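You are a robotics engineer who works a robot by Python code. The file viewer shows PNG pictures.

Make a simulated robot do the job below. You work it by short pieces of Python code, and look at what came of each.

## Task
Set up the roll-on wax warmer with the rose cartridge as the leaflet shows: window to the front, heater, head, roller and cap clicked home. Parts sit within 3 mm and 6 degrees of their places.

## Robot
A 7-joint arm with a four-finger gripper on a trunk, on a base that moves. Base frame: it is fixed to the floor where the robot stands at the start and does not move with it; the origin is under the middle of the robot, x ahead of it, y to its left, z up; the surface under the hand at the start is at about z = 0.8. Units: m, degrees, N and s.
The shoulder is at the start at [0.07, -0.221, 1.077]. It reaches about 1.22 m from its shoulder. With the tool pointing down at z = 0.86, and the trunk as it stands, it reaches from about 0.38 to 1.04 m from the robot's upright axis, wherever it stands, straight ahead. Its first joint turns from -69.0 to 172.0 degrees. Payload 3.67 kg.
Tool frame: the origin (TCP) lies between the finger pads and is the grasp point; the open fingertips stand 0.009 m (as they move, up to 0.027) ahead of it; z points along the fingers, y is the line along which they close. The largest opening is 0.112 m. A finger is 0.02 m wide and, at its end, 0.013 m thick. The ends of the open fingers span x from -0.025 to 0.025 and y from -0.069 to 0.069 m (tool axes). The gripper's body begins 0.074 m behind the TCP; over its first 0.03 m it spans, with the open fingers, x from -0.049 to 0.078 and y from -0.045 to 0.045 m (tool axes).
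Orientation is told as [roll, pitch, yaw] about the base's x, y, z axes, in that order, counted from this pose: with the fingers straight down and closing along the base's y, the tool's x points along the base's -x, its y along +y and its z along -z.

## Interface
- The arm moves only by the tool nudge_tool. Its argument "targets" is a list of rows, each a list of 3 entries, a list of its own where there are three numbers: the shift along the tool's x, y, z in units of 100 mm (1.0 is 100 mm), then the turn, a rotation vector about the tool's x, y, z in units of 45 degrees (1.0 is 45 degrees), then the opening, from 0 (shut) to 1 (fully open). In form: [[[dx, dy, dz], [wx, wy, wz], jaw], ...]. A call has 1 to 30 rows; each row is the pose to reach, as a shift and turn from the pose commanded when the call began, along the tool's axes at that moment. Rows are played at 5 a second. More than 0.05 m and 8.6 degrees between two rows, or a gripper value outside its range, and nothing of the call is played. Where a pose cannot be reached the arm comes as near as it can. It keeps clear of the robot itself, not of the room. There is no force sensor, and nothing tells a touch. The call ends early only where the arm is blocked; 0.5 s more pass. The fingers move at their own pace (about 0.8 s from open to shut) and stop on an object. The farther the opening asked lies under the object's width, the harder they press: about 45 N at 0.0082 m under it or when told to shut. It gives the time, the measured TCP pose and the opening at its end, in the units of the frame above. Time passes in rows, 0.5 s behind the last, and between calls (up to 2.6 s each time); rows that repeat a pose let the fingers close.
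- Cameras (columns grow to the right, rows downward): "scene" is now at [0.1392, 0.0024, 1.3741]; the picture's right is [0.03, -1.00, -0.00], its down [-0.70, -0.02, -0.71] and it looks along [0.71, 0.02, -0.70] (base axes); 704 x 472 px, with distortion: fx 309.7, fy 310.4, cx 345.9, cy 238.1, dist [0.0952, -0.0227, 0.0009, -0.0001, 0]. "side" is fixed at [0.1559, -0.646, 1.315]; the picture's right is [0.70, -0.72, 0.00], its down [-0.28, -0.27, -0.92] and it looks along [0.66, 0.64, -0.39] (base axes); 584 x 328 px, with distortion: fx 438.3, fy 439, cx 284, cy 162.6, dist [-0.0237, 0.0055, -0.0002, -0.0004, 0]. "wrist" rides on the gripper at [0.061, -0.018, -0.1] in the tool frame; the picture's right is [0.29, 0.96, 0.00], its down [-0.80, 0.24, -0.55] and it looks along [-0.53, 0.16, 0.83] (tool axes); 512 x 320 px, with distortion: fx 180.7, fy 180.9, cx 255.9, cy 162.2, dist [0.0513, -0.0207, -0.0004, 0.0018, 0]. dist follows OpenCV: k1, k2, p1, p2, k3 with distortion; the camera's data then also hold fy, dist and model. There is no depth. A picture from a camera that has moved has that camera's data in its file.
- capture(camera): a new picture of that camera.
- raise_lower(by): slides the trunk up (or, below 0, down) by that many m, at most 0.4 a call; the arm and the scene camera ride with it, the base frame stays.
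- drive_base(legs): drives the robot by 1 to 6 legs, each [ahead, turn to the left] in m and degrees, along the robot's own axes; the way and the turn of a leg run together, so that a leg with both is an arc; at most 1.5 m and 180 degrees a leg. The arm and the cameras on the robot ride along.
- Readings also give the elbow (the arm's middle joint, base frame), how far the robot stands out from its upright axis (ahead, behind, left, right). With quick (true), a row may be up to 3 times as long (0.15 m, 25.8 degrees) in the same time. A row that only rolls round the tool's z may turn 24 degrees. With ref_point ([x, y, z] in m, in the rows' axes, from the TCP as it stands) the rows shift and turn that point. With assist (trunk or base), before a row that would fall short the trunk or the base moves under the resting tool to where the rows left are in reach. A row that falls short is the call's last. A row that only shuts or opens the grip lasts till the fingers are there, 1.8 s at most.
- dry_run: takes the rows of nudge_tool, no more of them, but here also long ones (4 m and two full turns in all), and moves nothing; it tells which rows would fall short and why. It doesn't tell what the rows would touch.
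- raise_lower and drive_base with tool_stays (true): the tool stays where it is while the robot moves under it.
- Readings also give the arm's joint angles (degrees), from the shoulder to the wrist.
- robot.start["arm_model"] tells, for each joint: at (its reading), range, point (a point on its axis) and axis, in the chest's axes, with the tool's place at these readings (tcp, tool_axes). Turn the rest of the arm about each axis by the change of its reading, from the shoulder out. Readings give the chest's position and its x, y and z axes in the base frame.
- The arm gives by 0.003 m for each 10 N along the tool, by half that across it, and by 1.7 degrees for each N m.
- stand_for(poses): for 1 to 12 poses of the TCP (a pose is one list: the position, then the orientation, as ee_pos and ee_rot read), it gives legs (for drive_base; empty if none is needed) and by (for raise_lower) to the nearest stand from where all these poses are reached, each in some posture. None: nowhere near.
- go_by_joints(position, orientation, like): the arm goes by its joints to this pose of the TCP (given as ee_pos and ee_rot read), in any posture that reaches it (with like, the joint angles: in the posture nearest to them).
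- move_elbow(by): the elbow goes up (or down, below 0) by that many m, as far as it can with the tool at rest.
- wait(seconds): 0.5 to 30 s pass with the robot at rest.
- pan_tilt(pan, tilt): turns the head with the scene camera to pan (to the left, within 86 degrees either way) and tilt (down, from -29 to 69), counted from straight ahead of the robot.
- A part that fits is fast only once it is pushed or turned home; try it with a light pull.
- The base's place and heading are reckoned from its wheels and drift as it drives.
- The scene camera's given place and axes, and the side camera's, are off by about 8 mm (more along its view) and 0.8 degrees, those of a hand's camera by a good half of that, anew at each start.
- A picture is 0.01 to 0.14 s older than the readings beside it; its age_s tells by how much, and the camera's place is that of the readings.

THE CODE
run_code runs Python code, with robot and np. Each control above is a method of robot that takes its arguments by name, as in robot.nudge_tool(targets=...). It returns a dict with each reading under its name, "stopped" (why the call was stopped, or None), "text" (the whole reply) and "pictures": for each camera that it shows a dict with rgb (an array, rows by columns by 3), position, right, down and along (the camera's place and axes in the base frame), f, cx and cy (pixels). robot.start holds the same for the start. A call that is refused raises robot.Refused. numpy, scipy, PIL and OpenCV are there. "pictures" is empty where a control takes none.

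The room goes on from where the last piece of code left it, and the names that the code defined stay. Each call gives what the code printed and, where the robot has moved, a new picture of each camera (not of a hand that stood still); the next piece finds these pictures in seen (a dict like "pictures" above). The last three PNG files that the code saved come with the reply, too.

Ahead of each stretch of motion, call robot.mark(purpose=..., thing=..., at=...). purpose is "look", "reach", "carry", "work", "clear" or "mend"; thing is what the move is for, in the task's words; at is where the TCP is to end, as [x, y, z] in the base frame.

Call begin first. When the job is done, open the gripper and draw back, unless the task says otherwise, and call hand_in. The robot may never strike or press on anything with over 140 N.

Request:
begin()

```text
The code runs in /workdir/runs/start0.
t: 0.0
ee_pos: [0.6963, -0.2352, 1.1128]
ee_rot: [0.0, -0.1, 0.0]
width: 0.1121
joint angles: [161.5, 3.5, 1.5, 103.6, -4.4, -58.0, 2.7]
elbow: [0.2692, -0.2541, 1.5583]
trunk travel left (down, up): [-0.525, 0.315]
robot x, y, heading: [0.0025, 0.0021, -0.1]
stands out: [0.749, 0.28, 0.3, 0.313]
chest position: [-0.0009, 0.0001, 1.0778]
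chest axes: [[1.0, 0.0, -0.0002], [0.0, 1.0, 0.0003], [0.0002, -0.0003, 1.0]]
head pan, tilt: [1.8, 44.6]
at 0 s; pictures: scene, wrist, side
```

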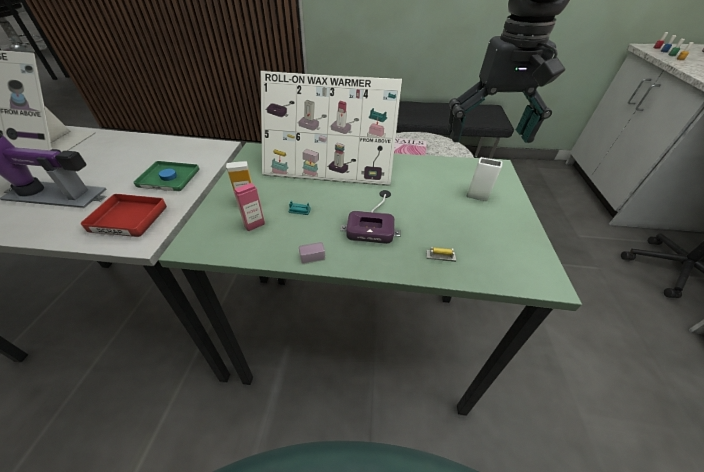

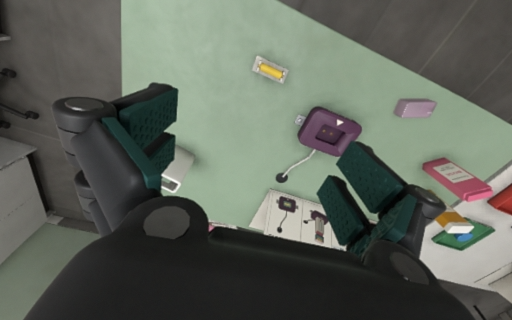

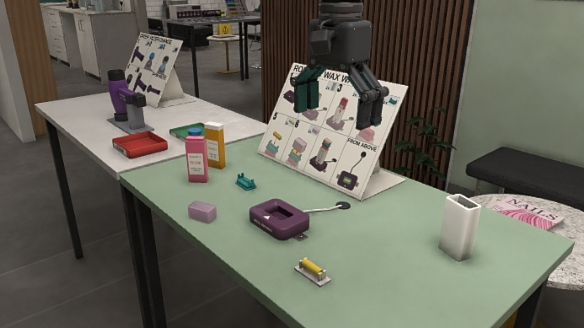

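```python
from PIL import Image
import cv2
print(robot.start.keys())
print(robot.start['arm_model'])
P=robot.start['pictures']
for k,v in P.items():
    print(k,{a:(b if a!='rgb' else b.shape) for a,b in v.items()})
def crop(img,x0,y0,x1,y1,s,name):
    im=Image.fromarray(img[y0:y1,x0:x1]).resize((int((x1-x0)*s),int((y1-y0)*s)),Image.LANCZOS); im.save(name)
crop(P['scene']['rgb'],250,60,410,195,7,'a.png')
crop(P['scene']['rgb'],215,140,515,280,4,'b.png')
crop(P['side']['rgb'],170,50,490,300,4,'c.png')
```

```text
dict_keys(['stopped', 'text', 't', 'ee_pos', 'ee_rot', 'width', 'joint angles', 'elbow', 'trunk travel left (down, up)', 'robot x, y, heading', 'stands out', 'chest position', 'chest axes', 'head pan, tilt', 'pictures', 'arm_model'])
{'at': [161.52, 3.46, 1.51, 103.65, -4.43, -58.01, 2.69], 'range': [[-66.0, 170.0], [-23.0, 147.0], [-147.0, 147.0], [2.0, 144.0], [-164.0, 164.0], [-115.0, 115.0], [-172.0, 172.0]], 'point': [[0.0698, -0.1358, 0.0001], [0.0698, -0.2212, 0.0002], [0.1192, -0.2305, 0.1479], [0.269, -0.2514, 0.481], [0.4185, -0.2472, 0.4305], [0.6951, -0.2343, 0.2576], [0.6951, -0.2343, 0.2026]], 'axis': [[0.0, -1.0, 0.0003], [0.9485, -0.0001, -0.3168], [0.3163, -0.06, 0.9468], [-0.006, 0.9979, 0.0653], [0.8472, 0.0397, -0.5297], [0.0469, -0.9989, 0.0002], [0.0001, -0.0002, -1.0]], 'slides': [False, False, False, False, False, False, False], 'tcp': [0.6951, -0.2343, 0.0361], 'tool_axes': [[-1.0, 0.0, -0.0001], [0.0, 1.0, -0.0002], [0.0001, -0.0002, -1.0]]}
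scene {'position': array([0.1392, 0.0024, 1.3741]), 'right': array([ 3.090e-02, -9.995e-01, -3.000e-04]), 'down': array([-0.7022, -0.0215, -0.7116]), 'along': array([ 0.7113,  0.0222, -0.7026]), 'f': 309.7, 'cx': 345.9, 'cy': 238.1, 'fy': 310.4, 'dist': array([ 0.0952, -0.0227,  0.0009, -0.0001,  0.    ]), 'model': 'radial', 'age_s': 0.124, 'rgb': (472, 704, 3)}
wrist {'position': array([ 0.6349, -0.2519,  1.2113]), 'right': array([-2.891e-01,  9.573e-01,  4.000e-04]), 'down': array([0.7967, 0.2403, 0.5545]), 'along': array([ 0.5307,  0.1607, -0.8322]), 'f': 180.7, 'cx': 255.9, 'cy': 162.2, 'fy': 180.9, 'dist': array([ 0.0513, -0.0207, -0.0004,  0.0018,  0.    ]), 'model': 'radial', 'age_s': 0.125, 'rgb': (320, 512, 3)}
side {'position': array([ 0.1559, -0.646 ,  1.315 ]), 'right': array([ 0.6962, -0.7178,  0.    ]), 'down': array([-0.2801, -0.2717, -0.9207]), 'along': array([ 0.6609,  0.641 , -0.3902]), 'f': 438.3, 'cx': 284.0, 'cy': 162.6, 'fy': 439.0, 'dist': array([-0.0237,  0.0055, -0.0002, -0.0004,  0.    ]), 'model': 'radial', 'age_s': 0.127, 'rgb': (328, 584, 3)}
at 0 s; pictures: a.png, b.png, c.png
```

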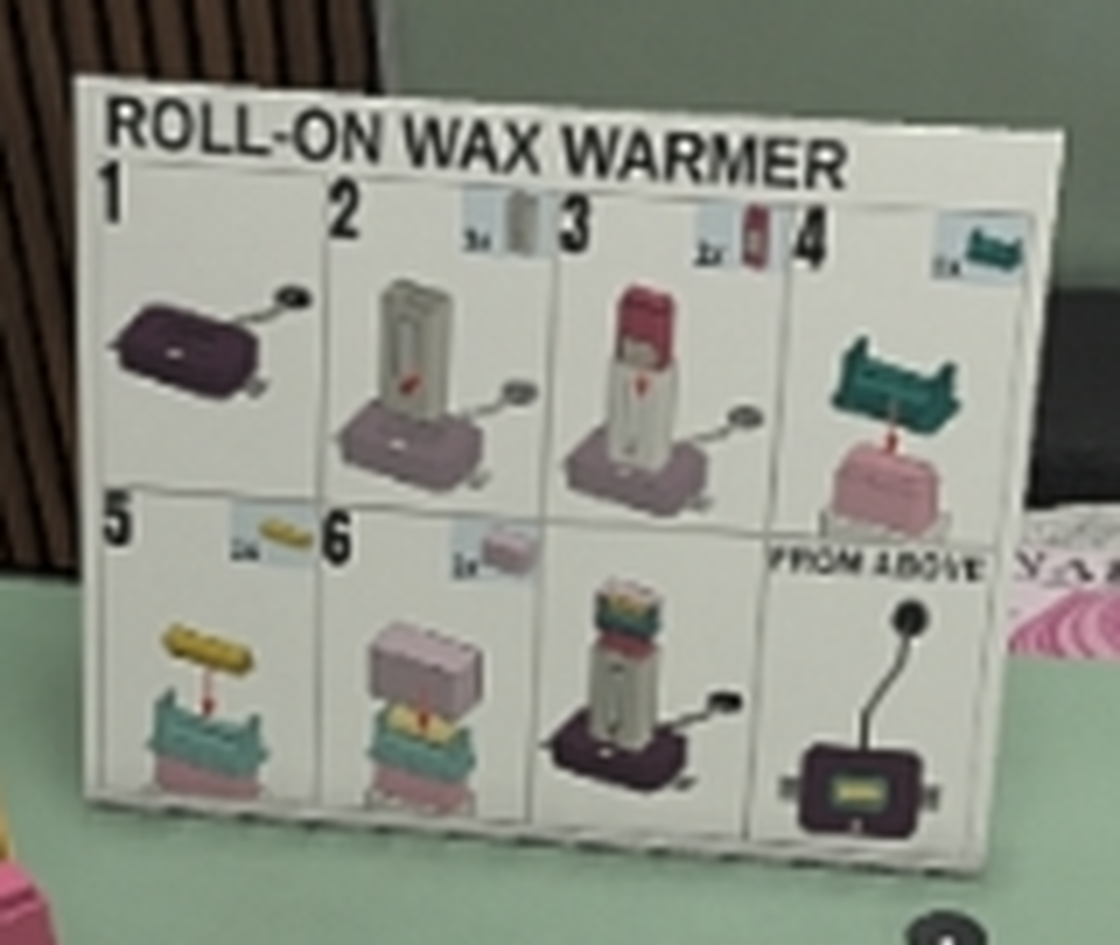

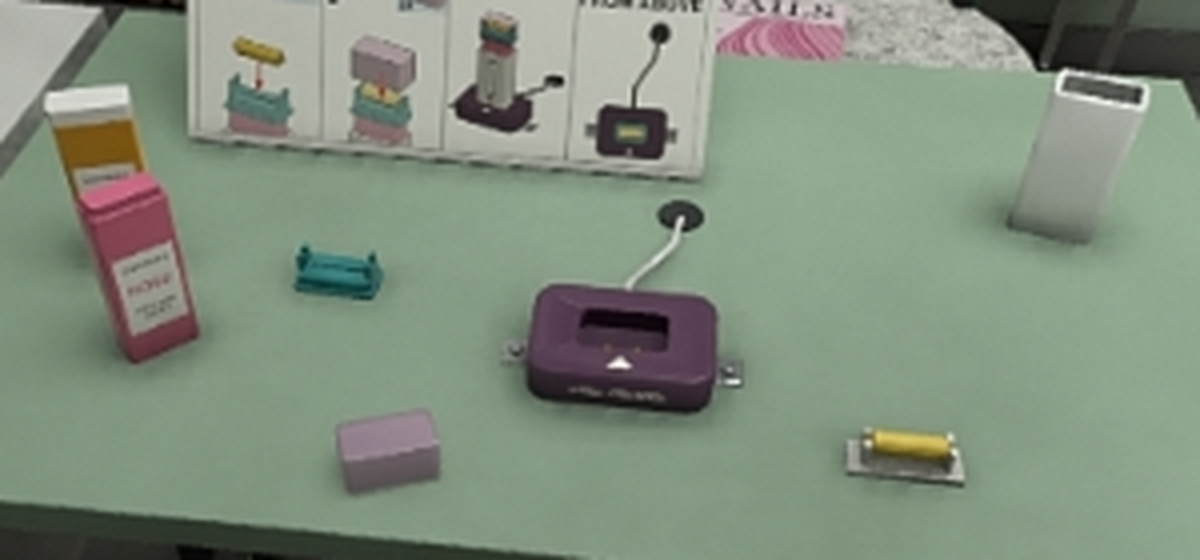

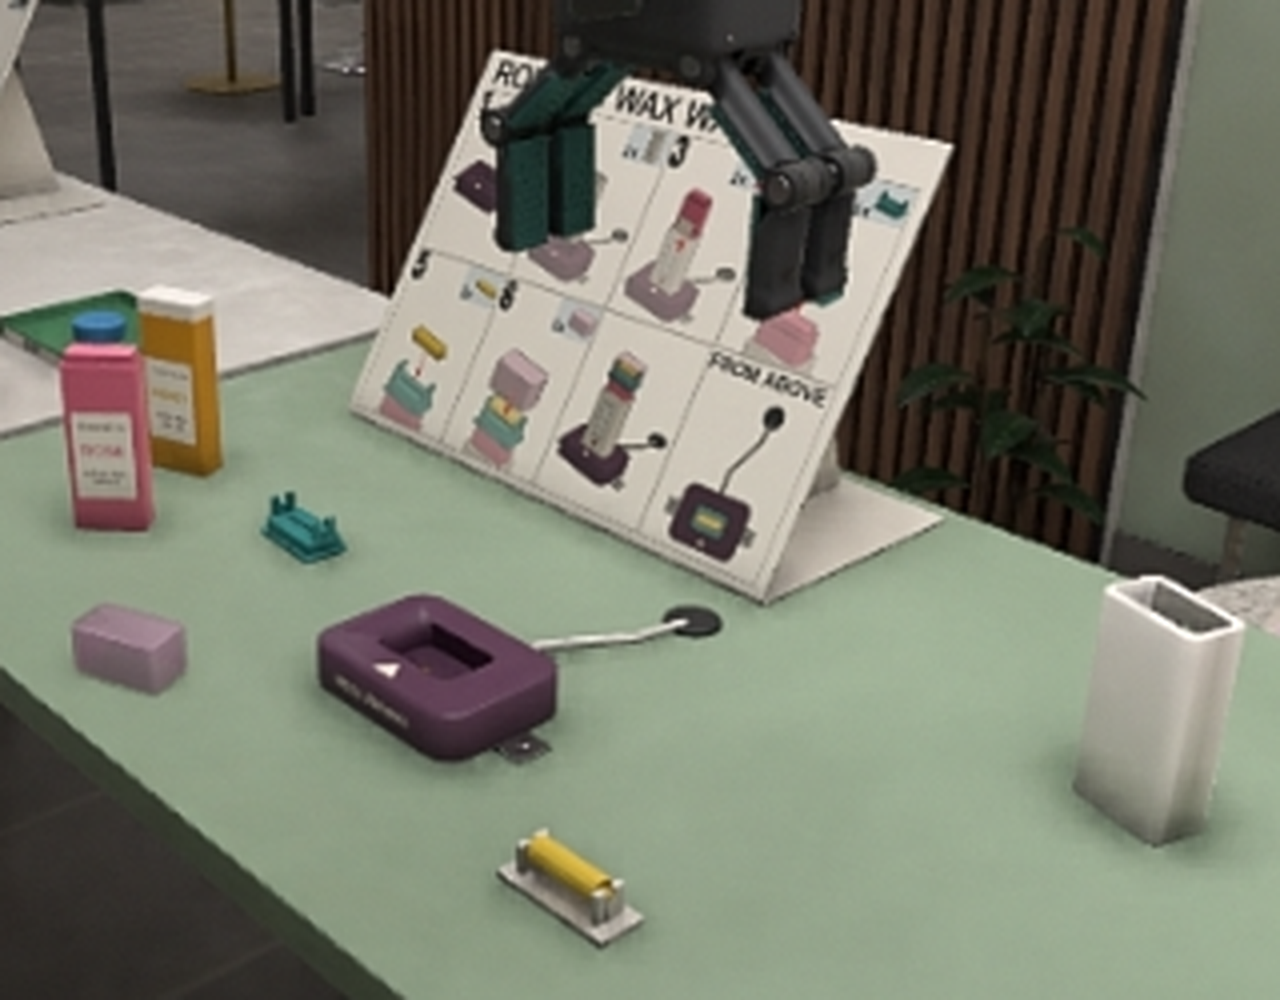

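```python
from PIL import ImageDraw
S0={k:dict(v) for k,v in P.items()}
def gcrop(img,x0,y0,x1,y1,s,step=5,pts=None,lines=None,interp=Image.BICUBIC,gamma=1.0):
    a=img[y0:y1,x0:x1]
    if gamma!=1.0: a=(255*(a/255.)**gamma).astype(np.uint8)
    im=Image.fromarray(a).resize((int((x1-x0)*s),int((y1-y0)*s)),interp)
    d=ImageDraw.Draw(im)
    for x in range((x0//step+1)*step,x1,step):
        X=(x-x0+.5)*s; d.line([X,0,X,6],fill=(255,255,0)); 
        if x%(2*step)==0: d.text((X-8,7),str(x),fill=(255,255,0))
    for y in range((y0//step+1)*step,y1,step):
        Y=(y-y0+.5)*s; d.line([0,Y,6,Y],fill=(255,255,0)); 
        if y%(2*step)==0: d.text((8,Y-5),str(y),fill=(255,255,0))
    if pts is not None:
        for p in pts:
            X=(p[0]-x0+.5)*s;Y=(p[1]-y0+.5)*s; d.ellipse([X-2,Y-2,X+2,Y+2],fill=(255,0,0))
    if lines is not None:
        for L in lines:
            col=(255,0,0)
            if isinstance(L,tuple): L,col=L
            d.line([((p[0]-x0+.5)*s,(p[1]-y0+.5)*s) for p in L],fill=col,width=1)
    return im
def tile(ims,name,cols=None):
    cols=cols or len(ims)
    rows=[ims[i:i+cols] for i in range(0,len(ims),cols)]
    W=max(sum(i.width+4 for i in r) for r in rows);H=sum(max(i.height for i in r)+4 for r in rows)
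    o=Image.new('RGB',(W,H));y=0
    for r in rows:
        x=0
        for i in r: o.paste(i,(x,y));x+=i.width+4
        y+=max(i.height for i in r)+4
    o.save(name)
sc=S0['scene']['rgb'];sd=S0['side']['rgb'];wr=S0['wrist']['rgb']
tile([gcrop(sc,460,150,510,205,12),gcrop(sd,432,188,488,268,10),gcrop(wr,150,135,205,200,10)],'a.png')
tile([gcrop(sc,335,180,410,250,10),gcrop(sd,240,190,320,248,10),gcrop(wr,270,95,370,190,8)],'b.png',2)
tile([gcrop(sc,282,195,318,222,14),gcrop(sd,228,166,264,196,14),gcrop(sc,420,240,464,268,14),gcrop(sd,288,250,338,292,12),gcrop(wr,245,48,295,90,12),gcrop(wr,388,90,444,124,12)],'c.png',2)
```

```text
at 0 s; pictures: a.png, b.png, c.png
```

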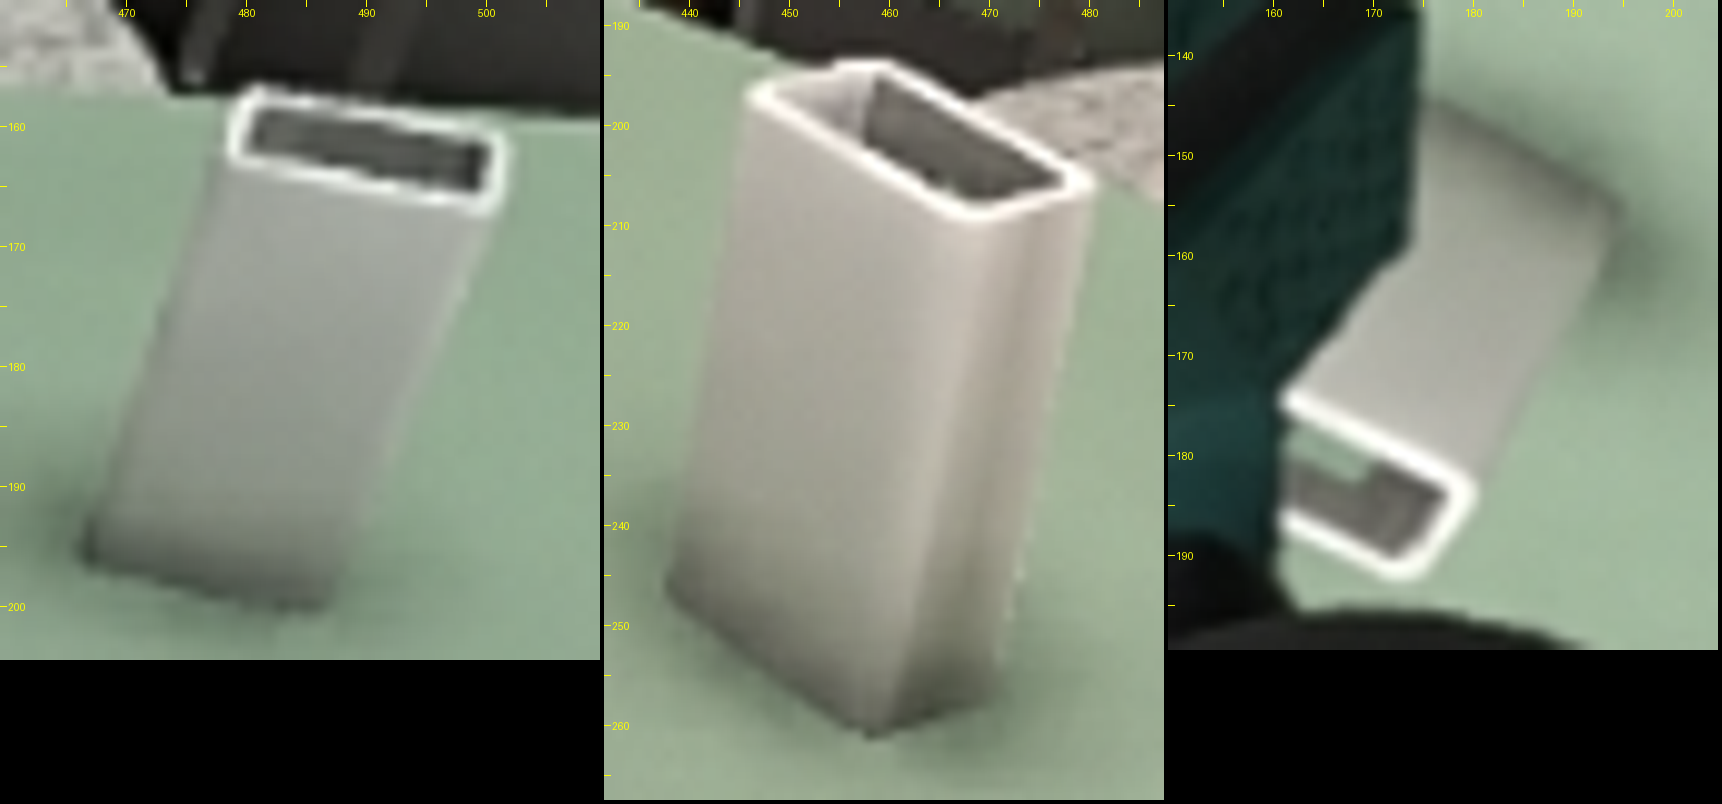

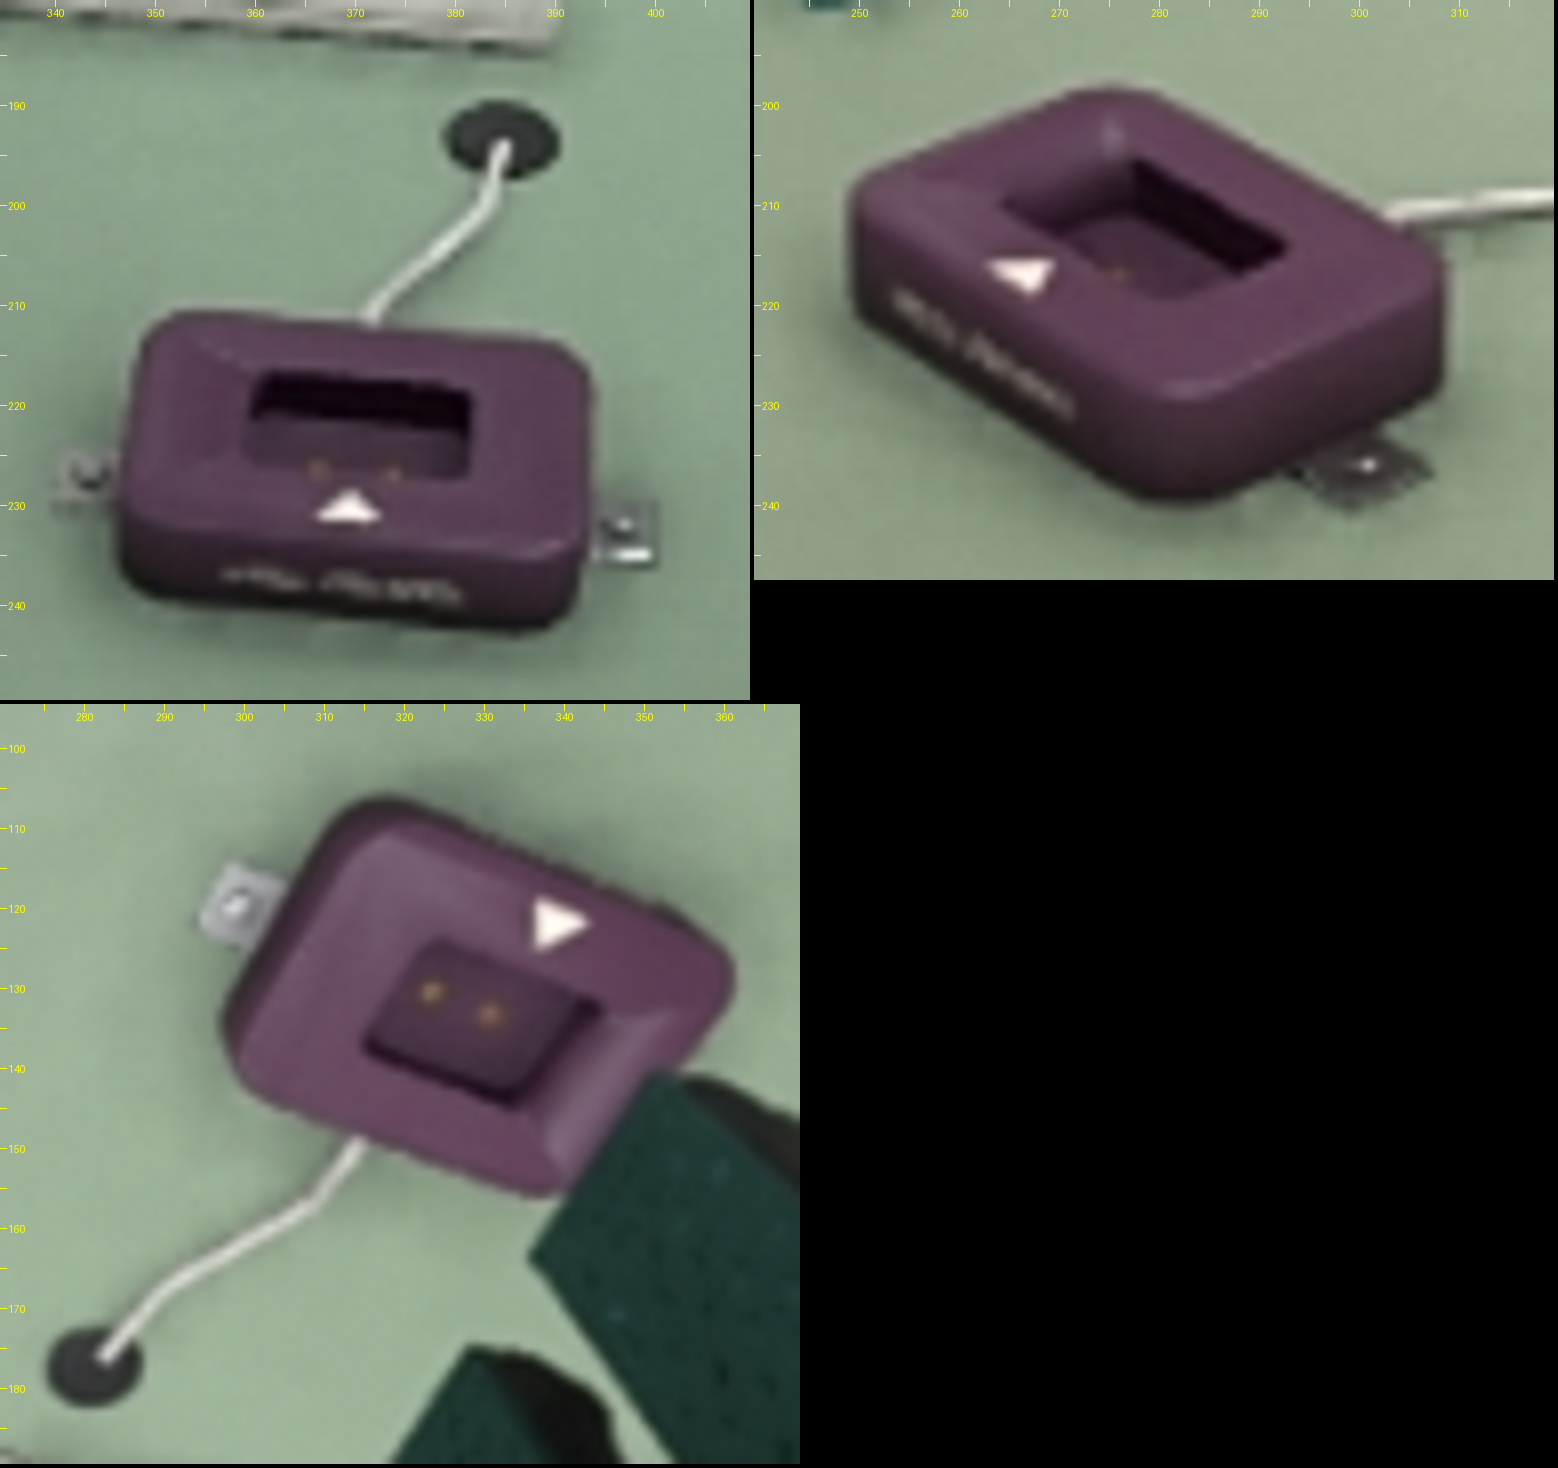

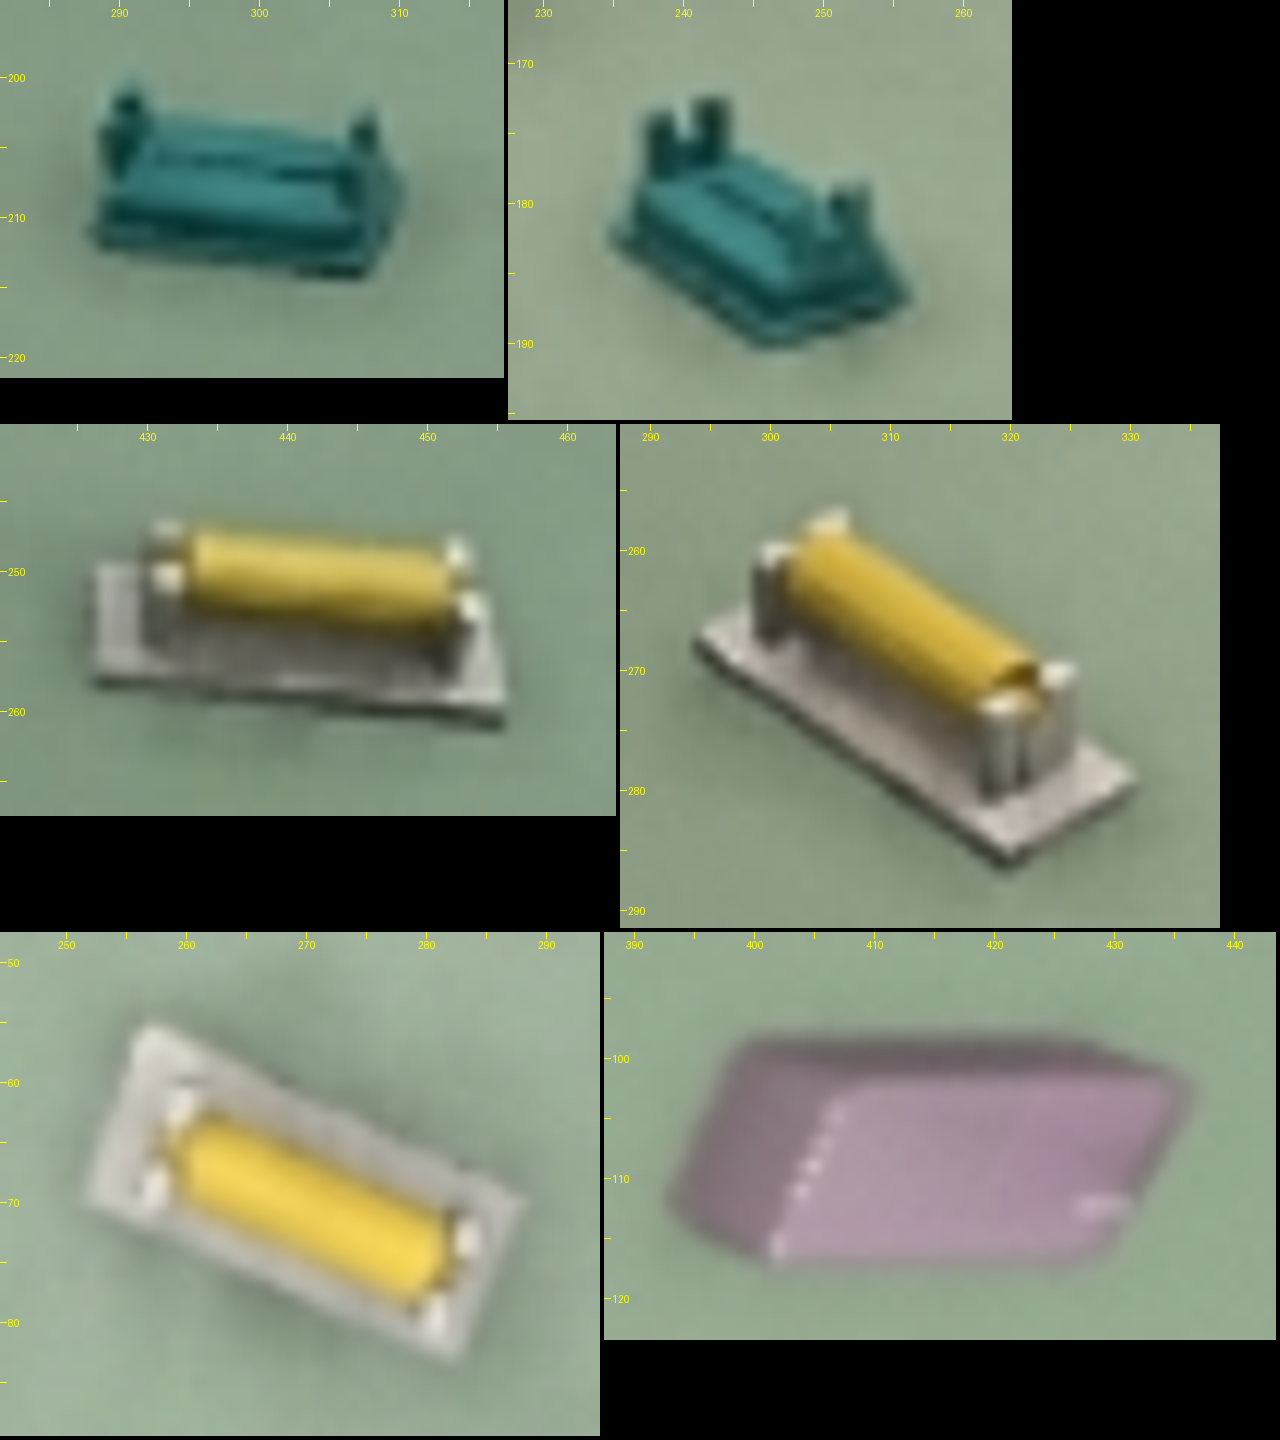

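```python
from scipy.spatial.transform import Rotation as Ro
from scipy.optimize import least_squares
np.set_printoptions(precision=4,suppress=True,linewidth=160)
def camR(c):
    R=np.array([c['right'],c['down'],c['along']]).T
    U,_,Vt=np.linalg.svd(R); return U@Vt
def proj(c,X):
    X=np.atleast_2d(np.array(X,float)); q=(X-c['position'])@camR(c)
    x=q[:,0]/q[:,2];y=q[:,1]/q[:,2];k1,k2,p1,p2,k3=c['dist'];r2=x*x+y*y
    g=1+k1*r2+k2*r2**2+k3*r2**3
    xd=x*g+2*p1*x*y+p2*(r2+2*x*x);yd=y*g+p1*(r2+2*y*y)+2*p2*x*y
    return np.c_[c['f']*xd+c['cx'],c['fy']*yd+c['cy']]
def ray(c,uv):
    K=np.array([[c['f'],0,c['cx']],[0,c['fy'],c['cy']],[0,0,1.]])
    n=cv2.undistortPointsIter(np.array([[uv]],float),K,np.array(c['dist'],float),None,None,(3,100,1e-10))[0,0]
    d=camR(c)@np.array([n[0],n[1],1.]);return d/np.linalg.norm(d)
def onz(c,uv,z):
    d=ray(c,uv);return c['position']+d*(z-c['position'][2])/d[2]
def tri(obs):
    A=np.zeros((3,3));b=np.zeros(3)
    for c,uv in obs:
        d=ray(c,uv);M=np.eye(3)-np.outer(d,d);A+=M;b+=M@c['position']
    X=np.linalg.solve(A,b)
    r=least_squares(lambda X:np.concatenate([proj(c,X)[0]-uv for c,uv in obs]),X)
    return r.x,r.fun
F0={
'triA':dict(scene=(369.5,228.3),side=(269.7,215.2),wrist=(336.7,125.2)),
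'triL':dict(scene=(366,231.3),side=(262.7,215.6),wrist=(343.3,121.8)),
'triR':dict(scene=(372.7,231.7),side=(267.3,219),wrist=(336.3,118.5)),
'pinL':dict(scene=(366.3,226.3),side=(276,217),wrist=(330.6,133.1)),
'pinR':dict(scene=(373.8,227),wrist=(323.3,130.3)),
'screwR':dict(scene=(397,231.8),side=(300.8,236),wrist=(299,119.6)),
'grom':dict(scene=(384.6,193.4),side=(342.7,205),wrist=(281.3,177.3)),
'stNL':dict(scene=(426,257.5),side=(293.8,267.3),wrist=(288.3,69.8)),
'stNR':dict(scene=(455.6,259.8),side=(320,285.5),wrist=(256.3,55)),
'stFR':dict(side=(330.6,278.7),wrist=(251.7,70)),
'stFL':dict(scene=(426.3,249.5),wrist=(282.6,83.2)),
'heatFL':dict(scene=(479.7,157),side=(458,193),wrist=(173.5,192.5)),
'heatNL':dict(scene=(478.2,163),side=(445.3,197),wrist=(180.5,183.5)),
'heatNR':dict(scene=(500.8,167.3),side=(468,210)),
'heatFR':dict(scene=(502.2,161),side=(481.3,205.7)),
}
for n,o in F0.items():
    X,r=tri([(S0[k],np.array(v)) for k,v in o.items()]);print(n,X,r.round(1))
tile([gcrop(sc,220,152,275,238,9),gcrop(sd,180,115,232,190,9),gcrop(wr,415,150,500,240,8)],'a.png')
tile([gcrop(sc,292,236,332,268,14),gcrop(sd,182,195,222,228,14),gcrop(sd,328,195,358,215,14)],'b.png')
tile([gcrop(sc,150,130,600,320,3,step=10),gcrop(sd,100,130,584,328,3,step=10)],'c.png',1)
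```

```text
triA [ 0.7318 -0.0398  0.8336] [-0.1 -2.1 -1.4  1.1 -0.7 -0.2]
triL [ 0.7207 -0.0302  0.8334] [-0.3 -2.2 -1.1  1.1 -0.6 -0.4]
triR [ 0.7186 -0.0476  0.8331] [-0.1 -1.8 -0.9  1.  -0.3 -0.2]
pinL [ 0.758  -0.0329  0.8158] [-0.1 -1.8 -1.3  1.  -0.7 -0.1]
pinR [ 0.7557 -0.0513  0.8123] [-0.8 -0.8 -0.5 -0.8]
screwR [ 0.7514 -0.1145  0.805 ] [-0.4 -2.1 -1.3  1.  -1.  -0.3]
grom [ 0.9262 -0.0919  0.8022] [-0.2 -1.9 -1.7  1.2 -1.5  0.1]
stNL [ 0.6633 -0.1773  0.8033] [-0.7 -2.3 -1.   1.1 -0.8 -0.5]
stNR [ 0.658  -0.2467  0.8026] [-1.1 -2.1 -1.1  0.9 -1.3 -0.5]
stFR [ 0.6864 -0.2478  0.8042] [-1.3  0.  -1.3  0.5]
stFL [ 0.6886 -0.1799  0.8009] [-1.7 -1.1 -1.2 -1.2]
heatFL [ 0.9588 -0.3499  0.9114] [-1.1 -2.9 -1.8  2.6 -1.9  0.4]
heatNL [ 0.9284 -0.3377  0.9101] [-1.4 -2.8 -1.7  2.3 -2.   0.1]
heatNR [ 0.9058 -0.3946  0.9121] [ 0.2 -3.4 -1.   2.3]
heatFR [ 0.9363 -0.407   0.9137] [ 0.2 -3.5 -1.   2.4]
at 0 s; pictures: a.png, b.png, c.png
```

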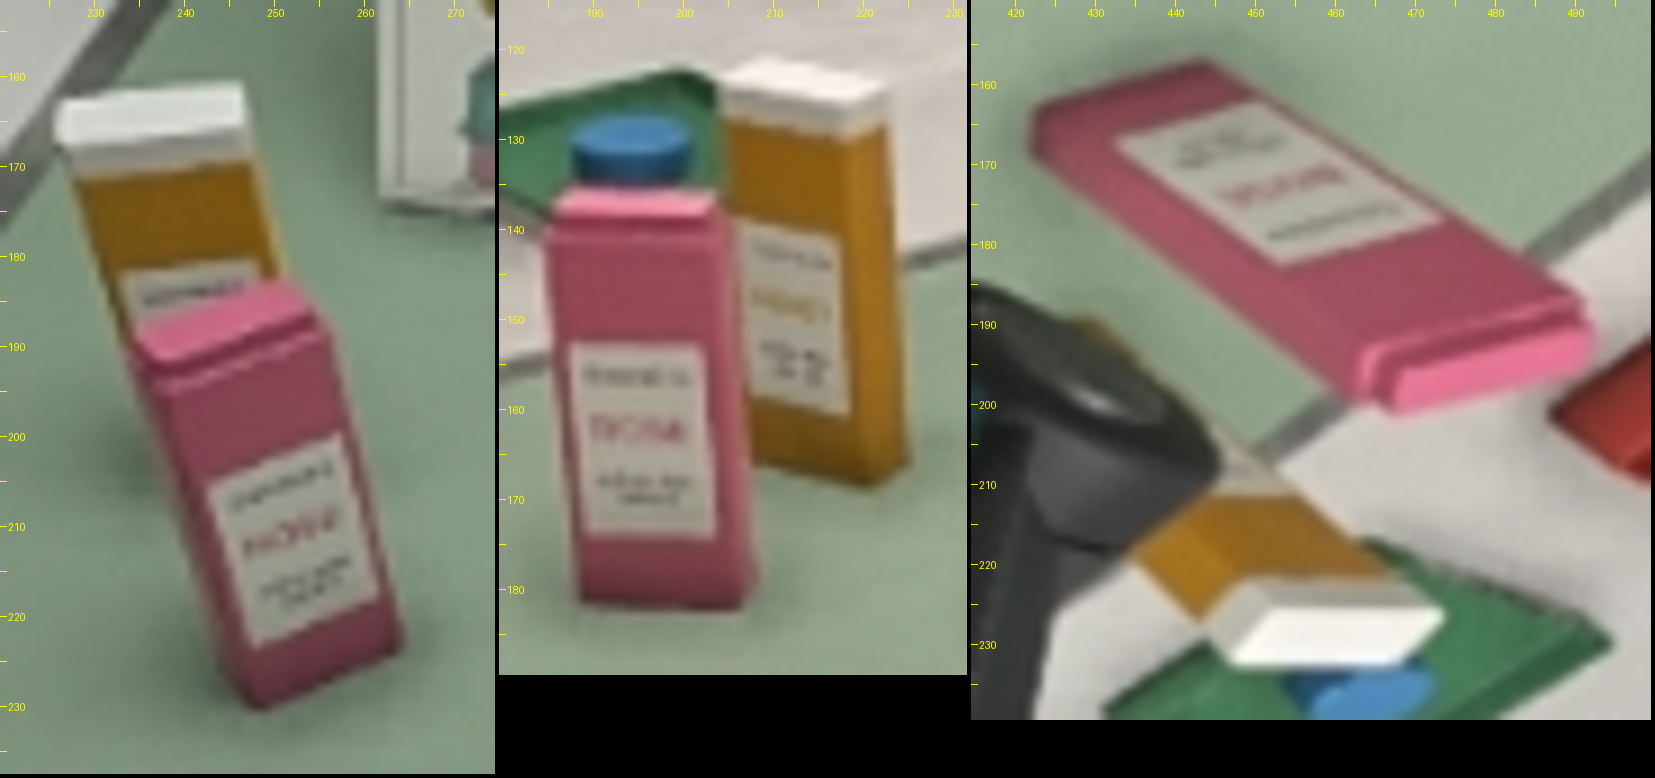

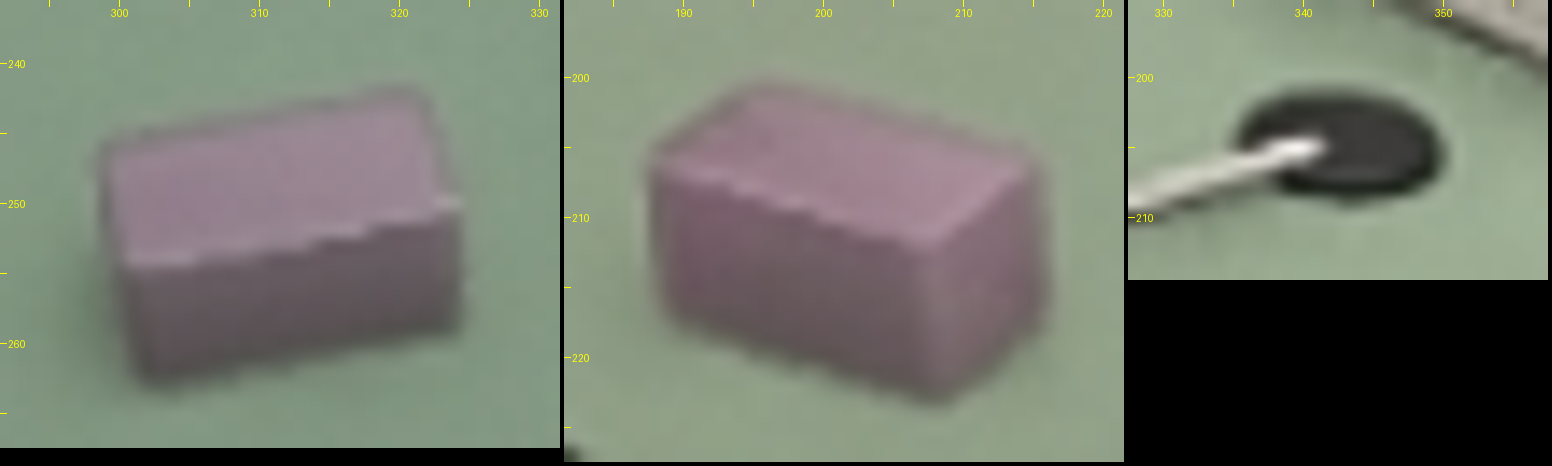

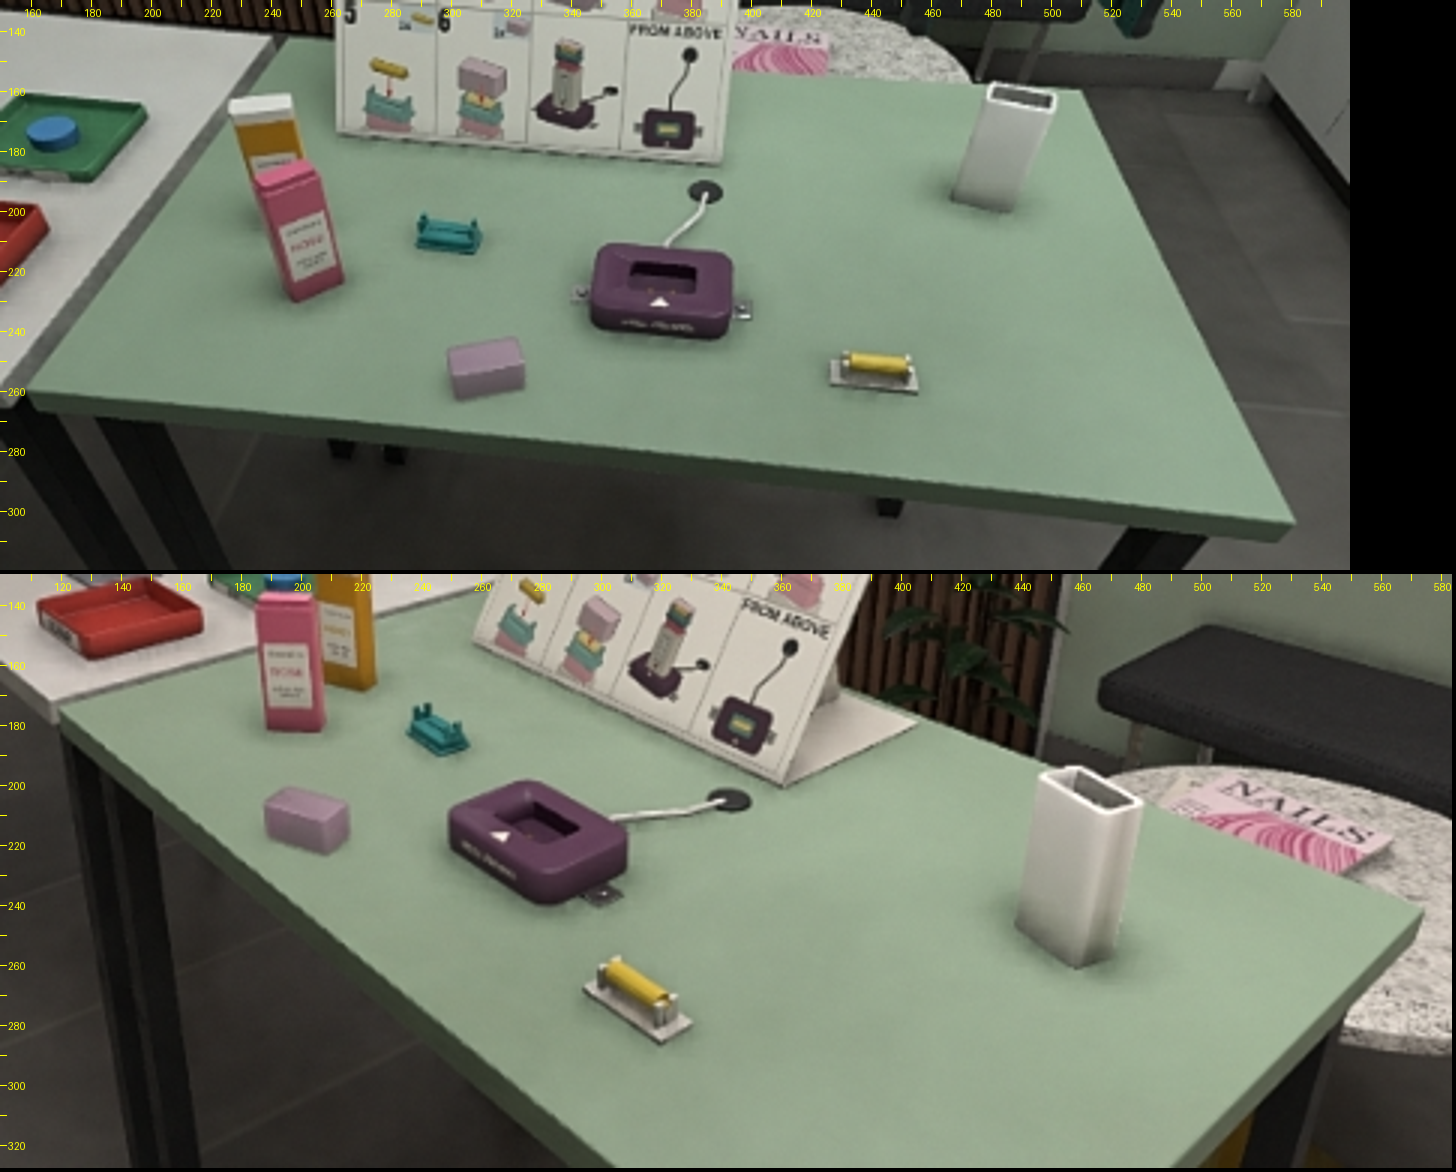

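```python
tile([gcrop(sc,152,250,172,270,14),gcrop(sd,112,165,132,185,14),gcrop(sc,570,293,590,313,14),gcrop(sc,500,150,520,170,14),gcrop(sd,562,232,582,252,14),
      gcrop(sc,380,173,400,193,14),gcrop(sd,351,190,371,210,14),gcrop(wr,260,180,280,200,14),gcrop(sc,252,164,272,184,14),gcrop(sd,248,142,268,162,14),
      gcrop(sc,394,69,414,89,14),gcrop(sd,398,77,418,97,14),gcrop(sc,251,61,271,81,14),gcrop(sd,284,53,304,73,14)],'a.png',5)
tile([gcrop(sc,435,20,580,150,6),gcrop(sd,285,0,400,140,6)],'b.png')
tile([gcrop(wr,0,0,512,320,3,step=10,gamma=0.7)],'c.png')
R0=np.diag([-1.,1,-1])
def rpy2R(r): return Ro.from_euler('xyz',r,degrees=True).as_matrix()@R0
def R2rpy(R): return Ro.from_matrix(R@R0).as_euler('xyz',degrees=True)
CMD=dict(p=np.array([0.6955,-0.2347,1.1133]),R=rpy2R([0,0,0]),j=1.0)
def rows_for(ps,Rs,js):
    return [[list(map(float,CMD['R'].T@(p-CMD['p'])/0.1)),list(map(float,Ro.from_matrix(CMD['R'].T@R).as_rotvec(degrees=True)/45)),float(np.clip(j,0,1))] for p,R,j in zip(ps,Rs,js)]
r=robot.dry_run(targets=rows_for([np.array([0.932,-0.372,0.97]),np.array([0.932,-0.372,0.89]),np.array([0.932,-0.372,0.95]),np.array([0.84,-0.2,0.96]),np.array([0.755,-0.042,0.95]),np.array([0.755,-0.042,0.89])],[rpy2R([0,0,y]) for y in (68,68,68,-15,-95,-95)],[1]*6))
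print(r['text'])
```

```text
every row is in reach
at 0 s; pictures: scene, wrist, side, a.png, b.png, c.png
```

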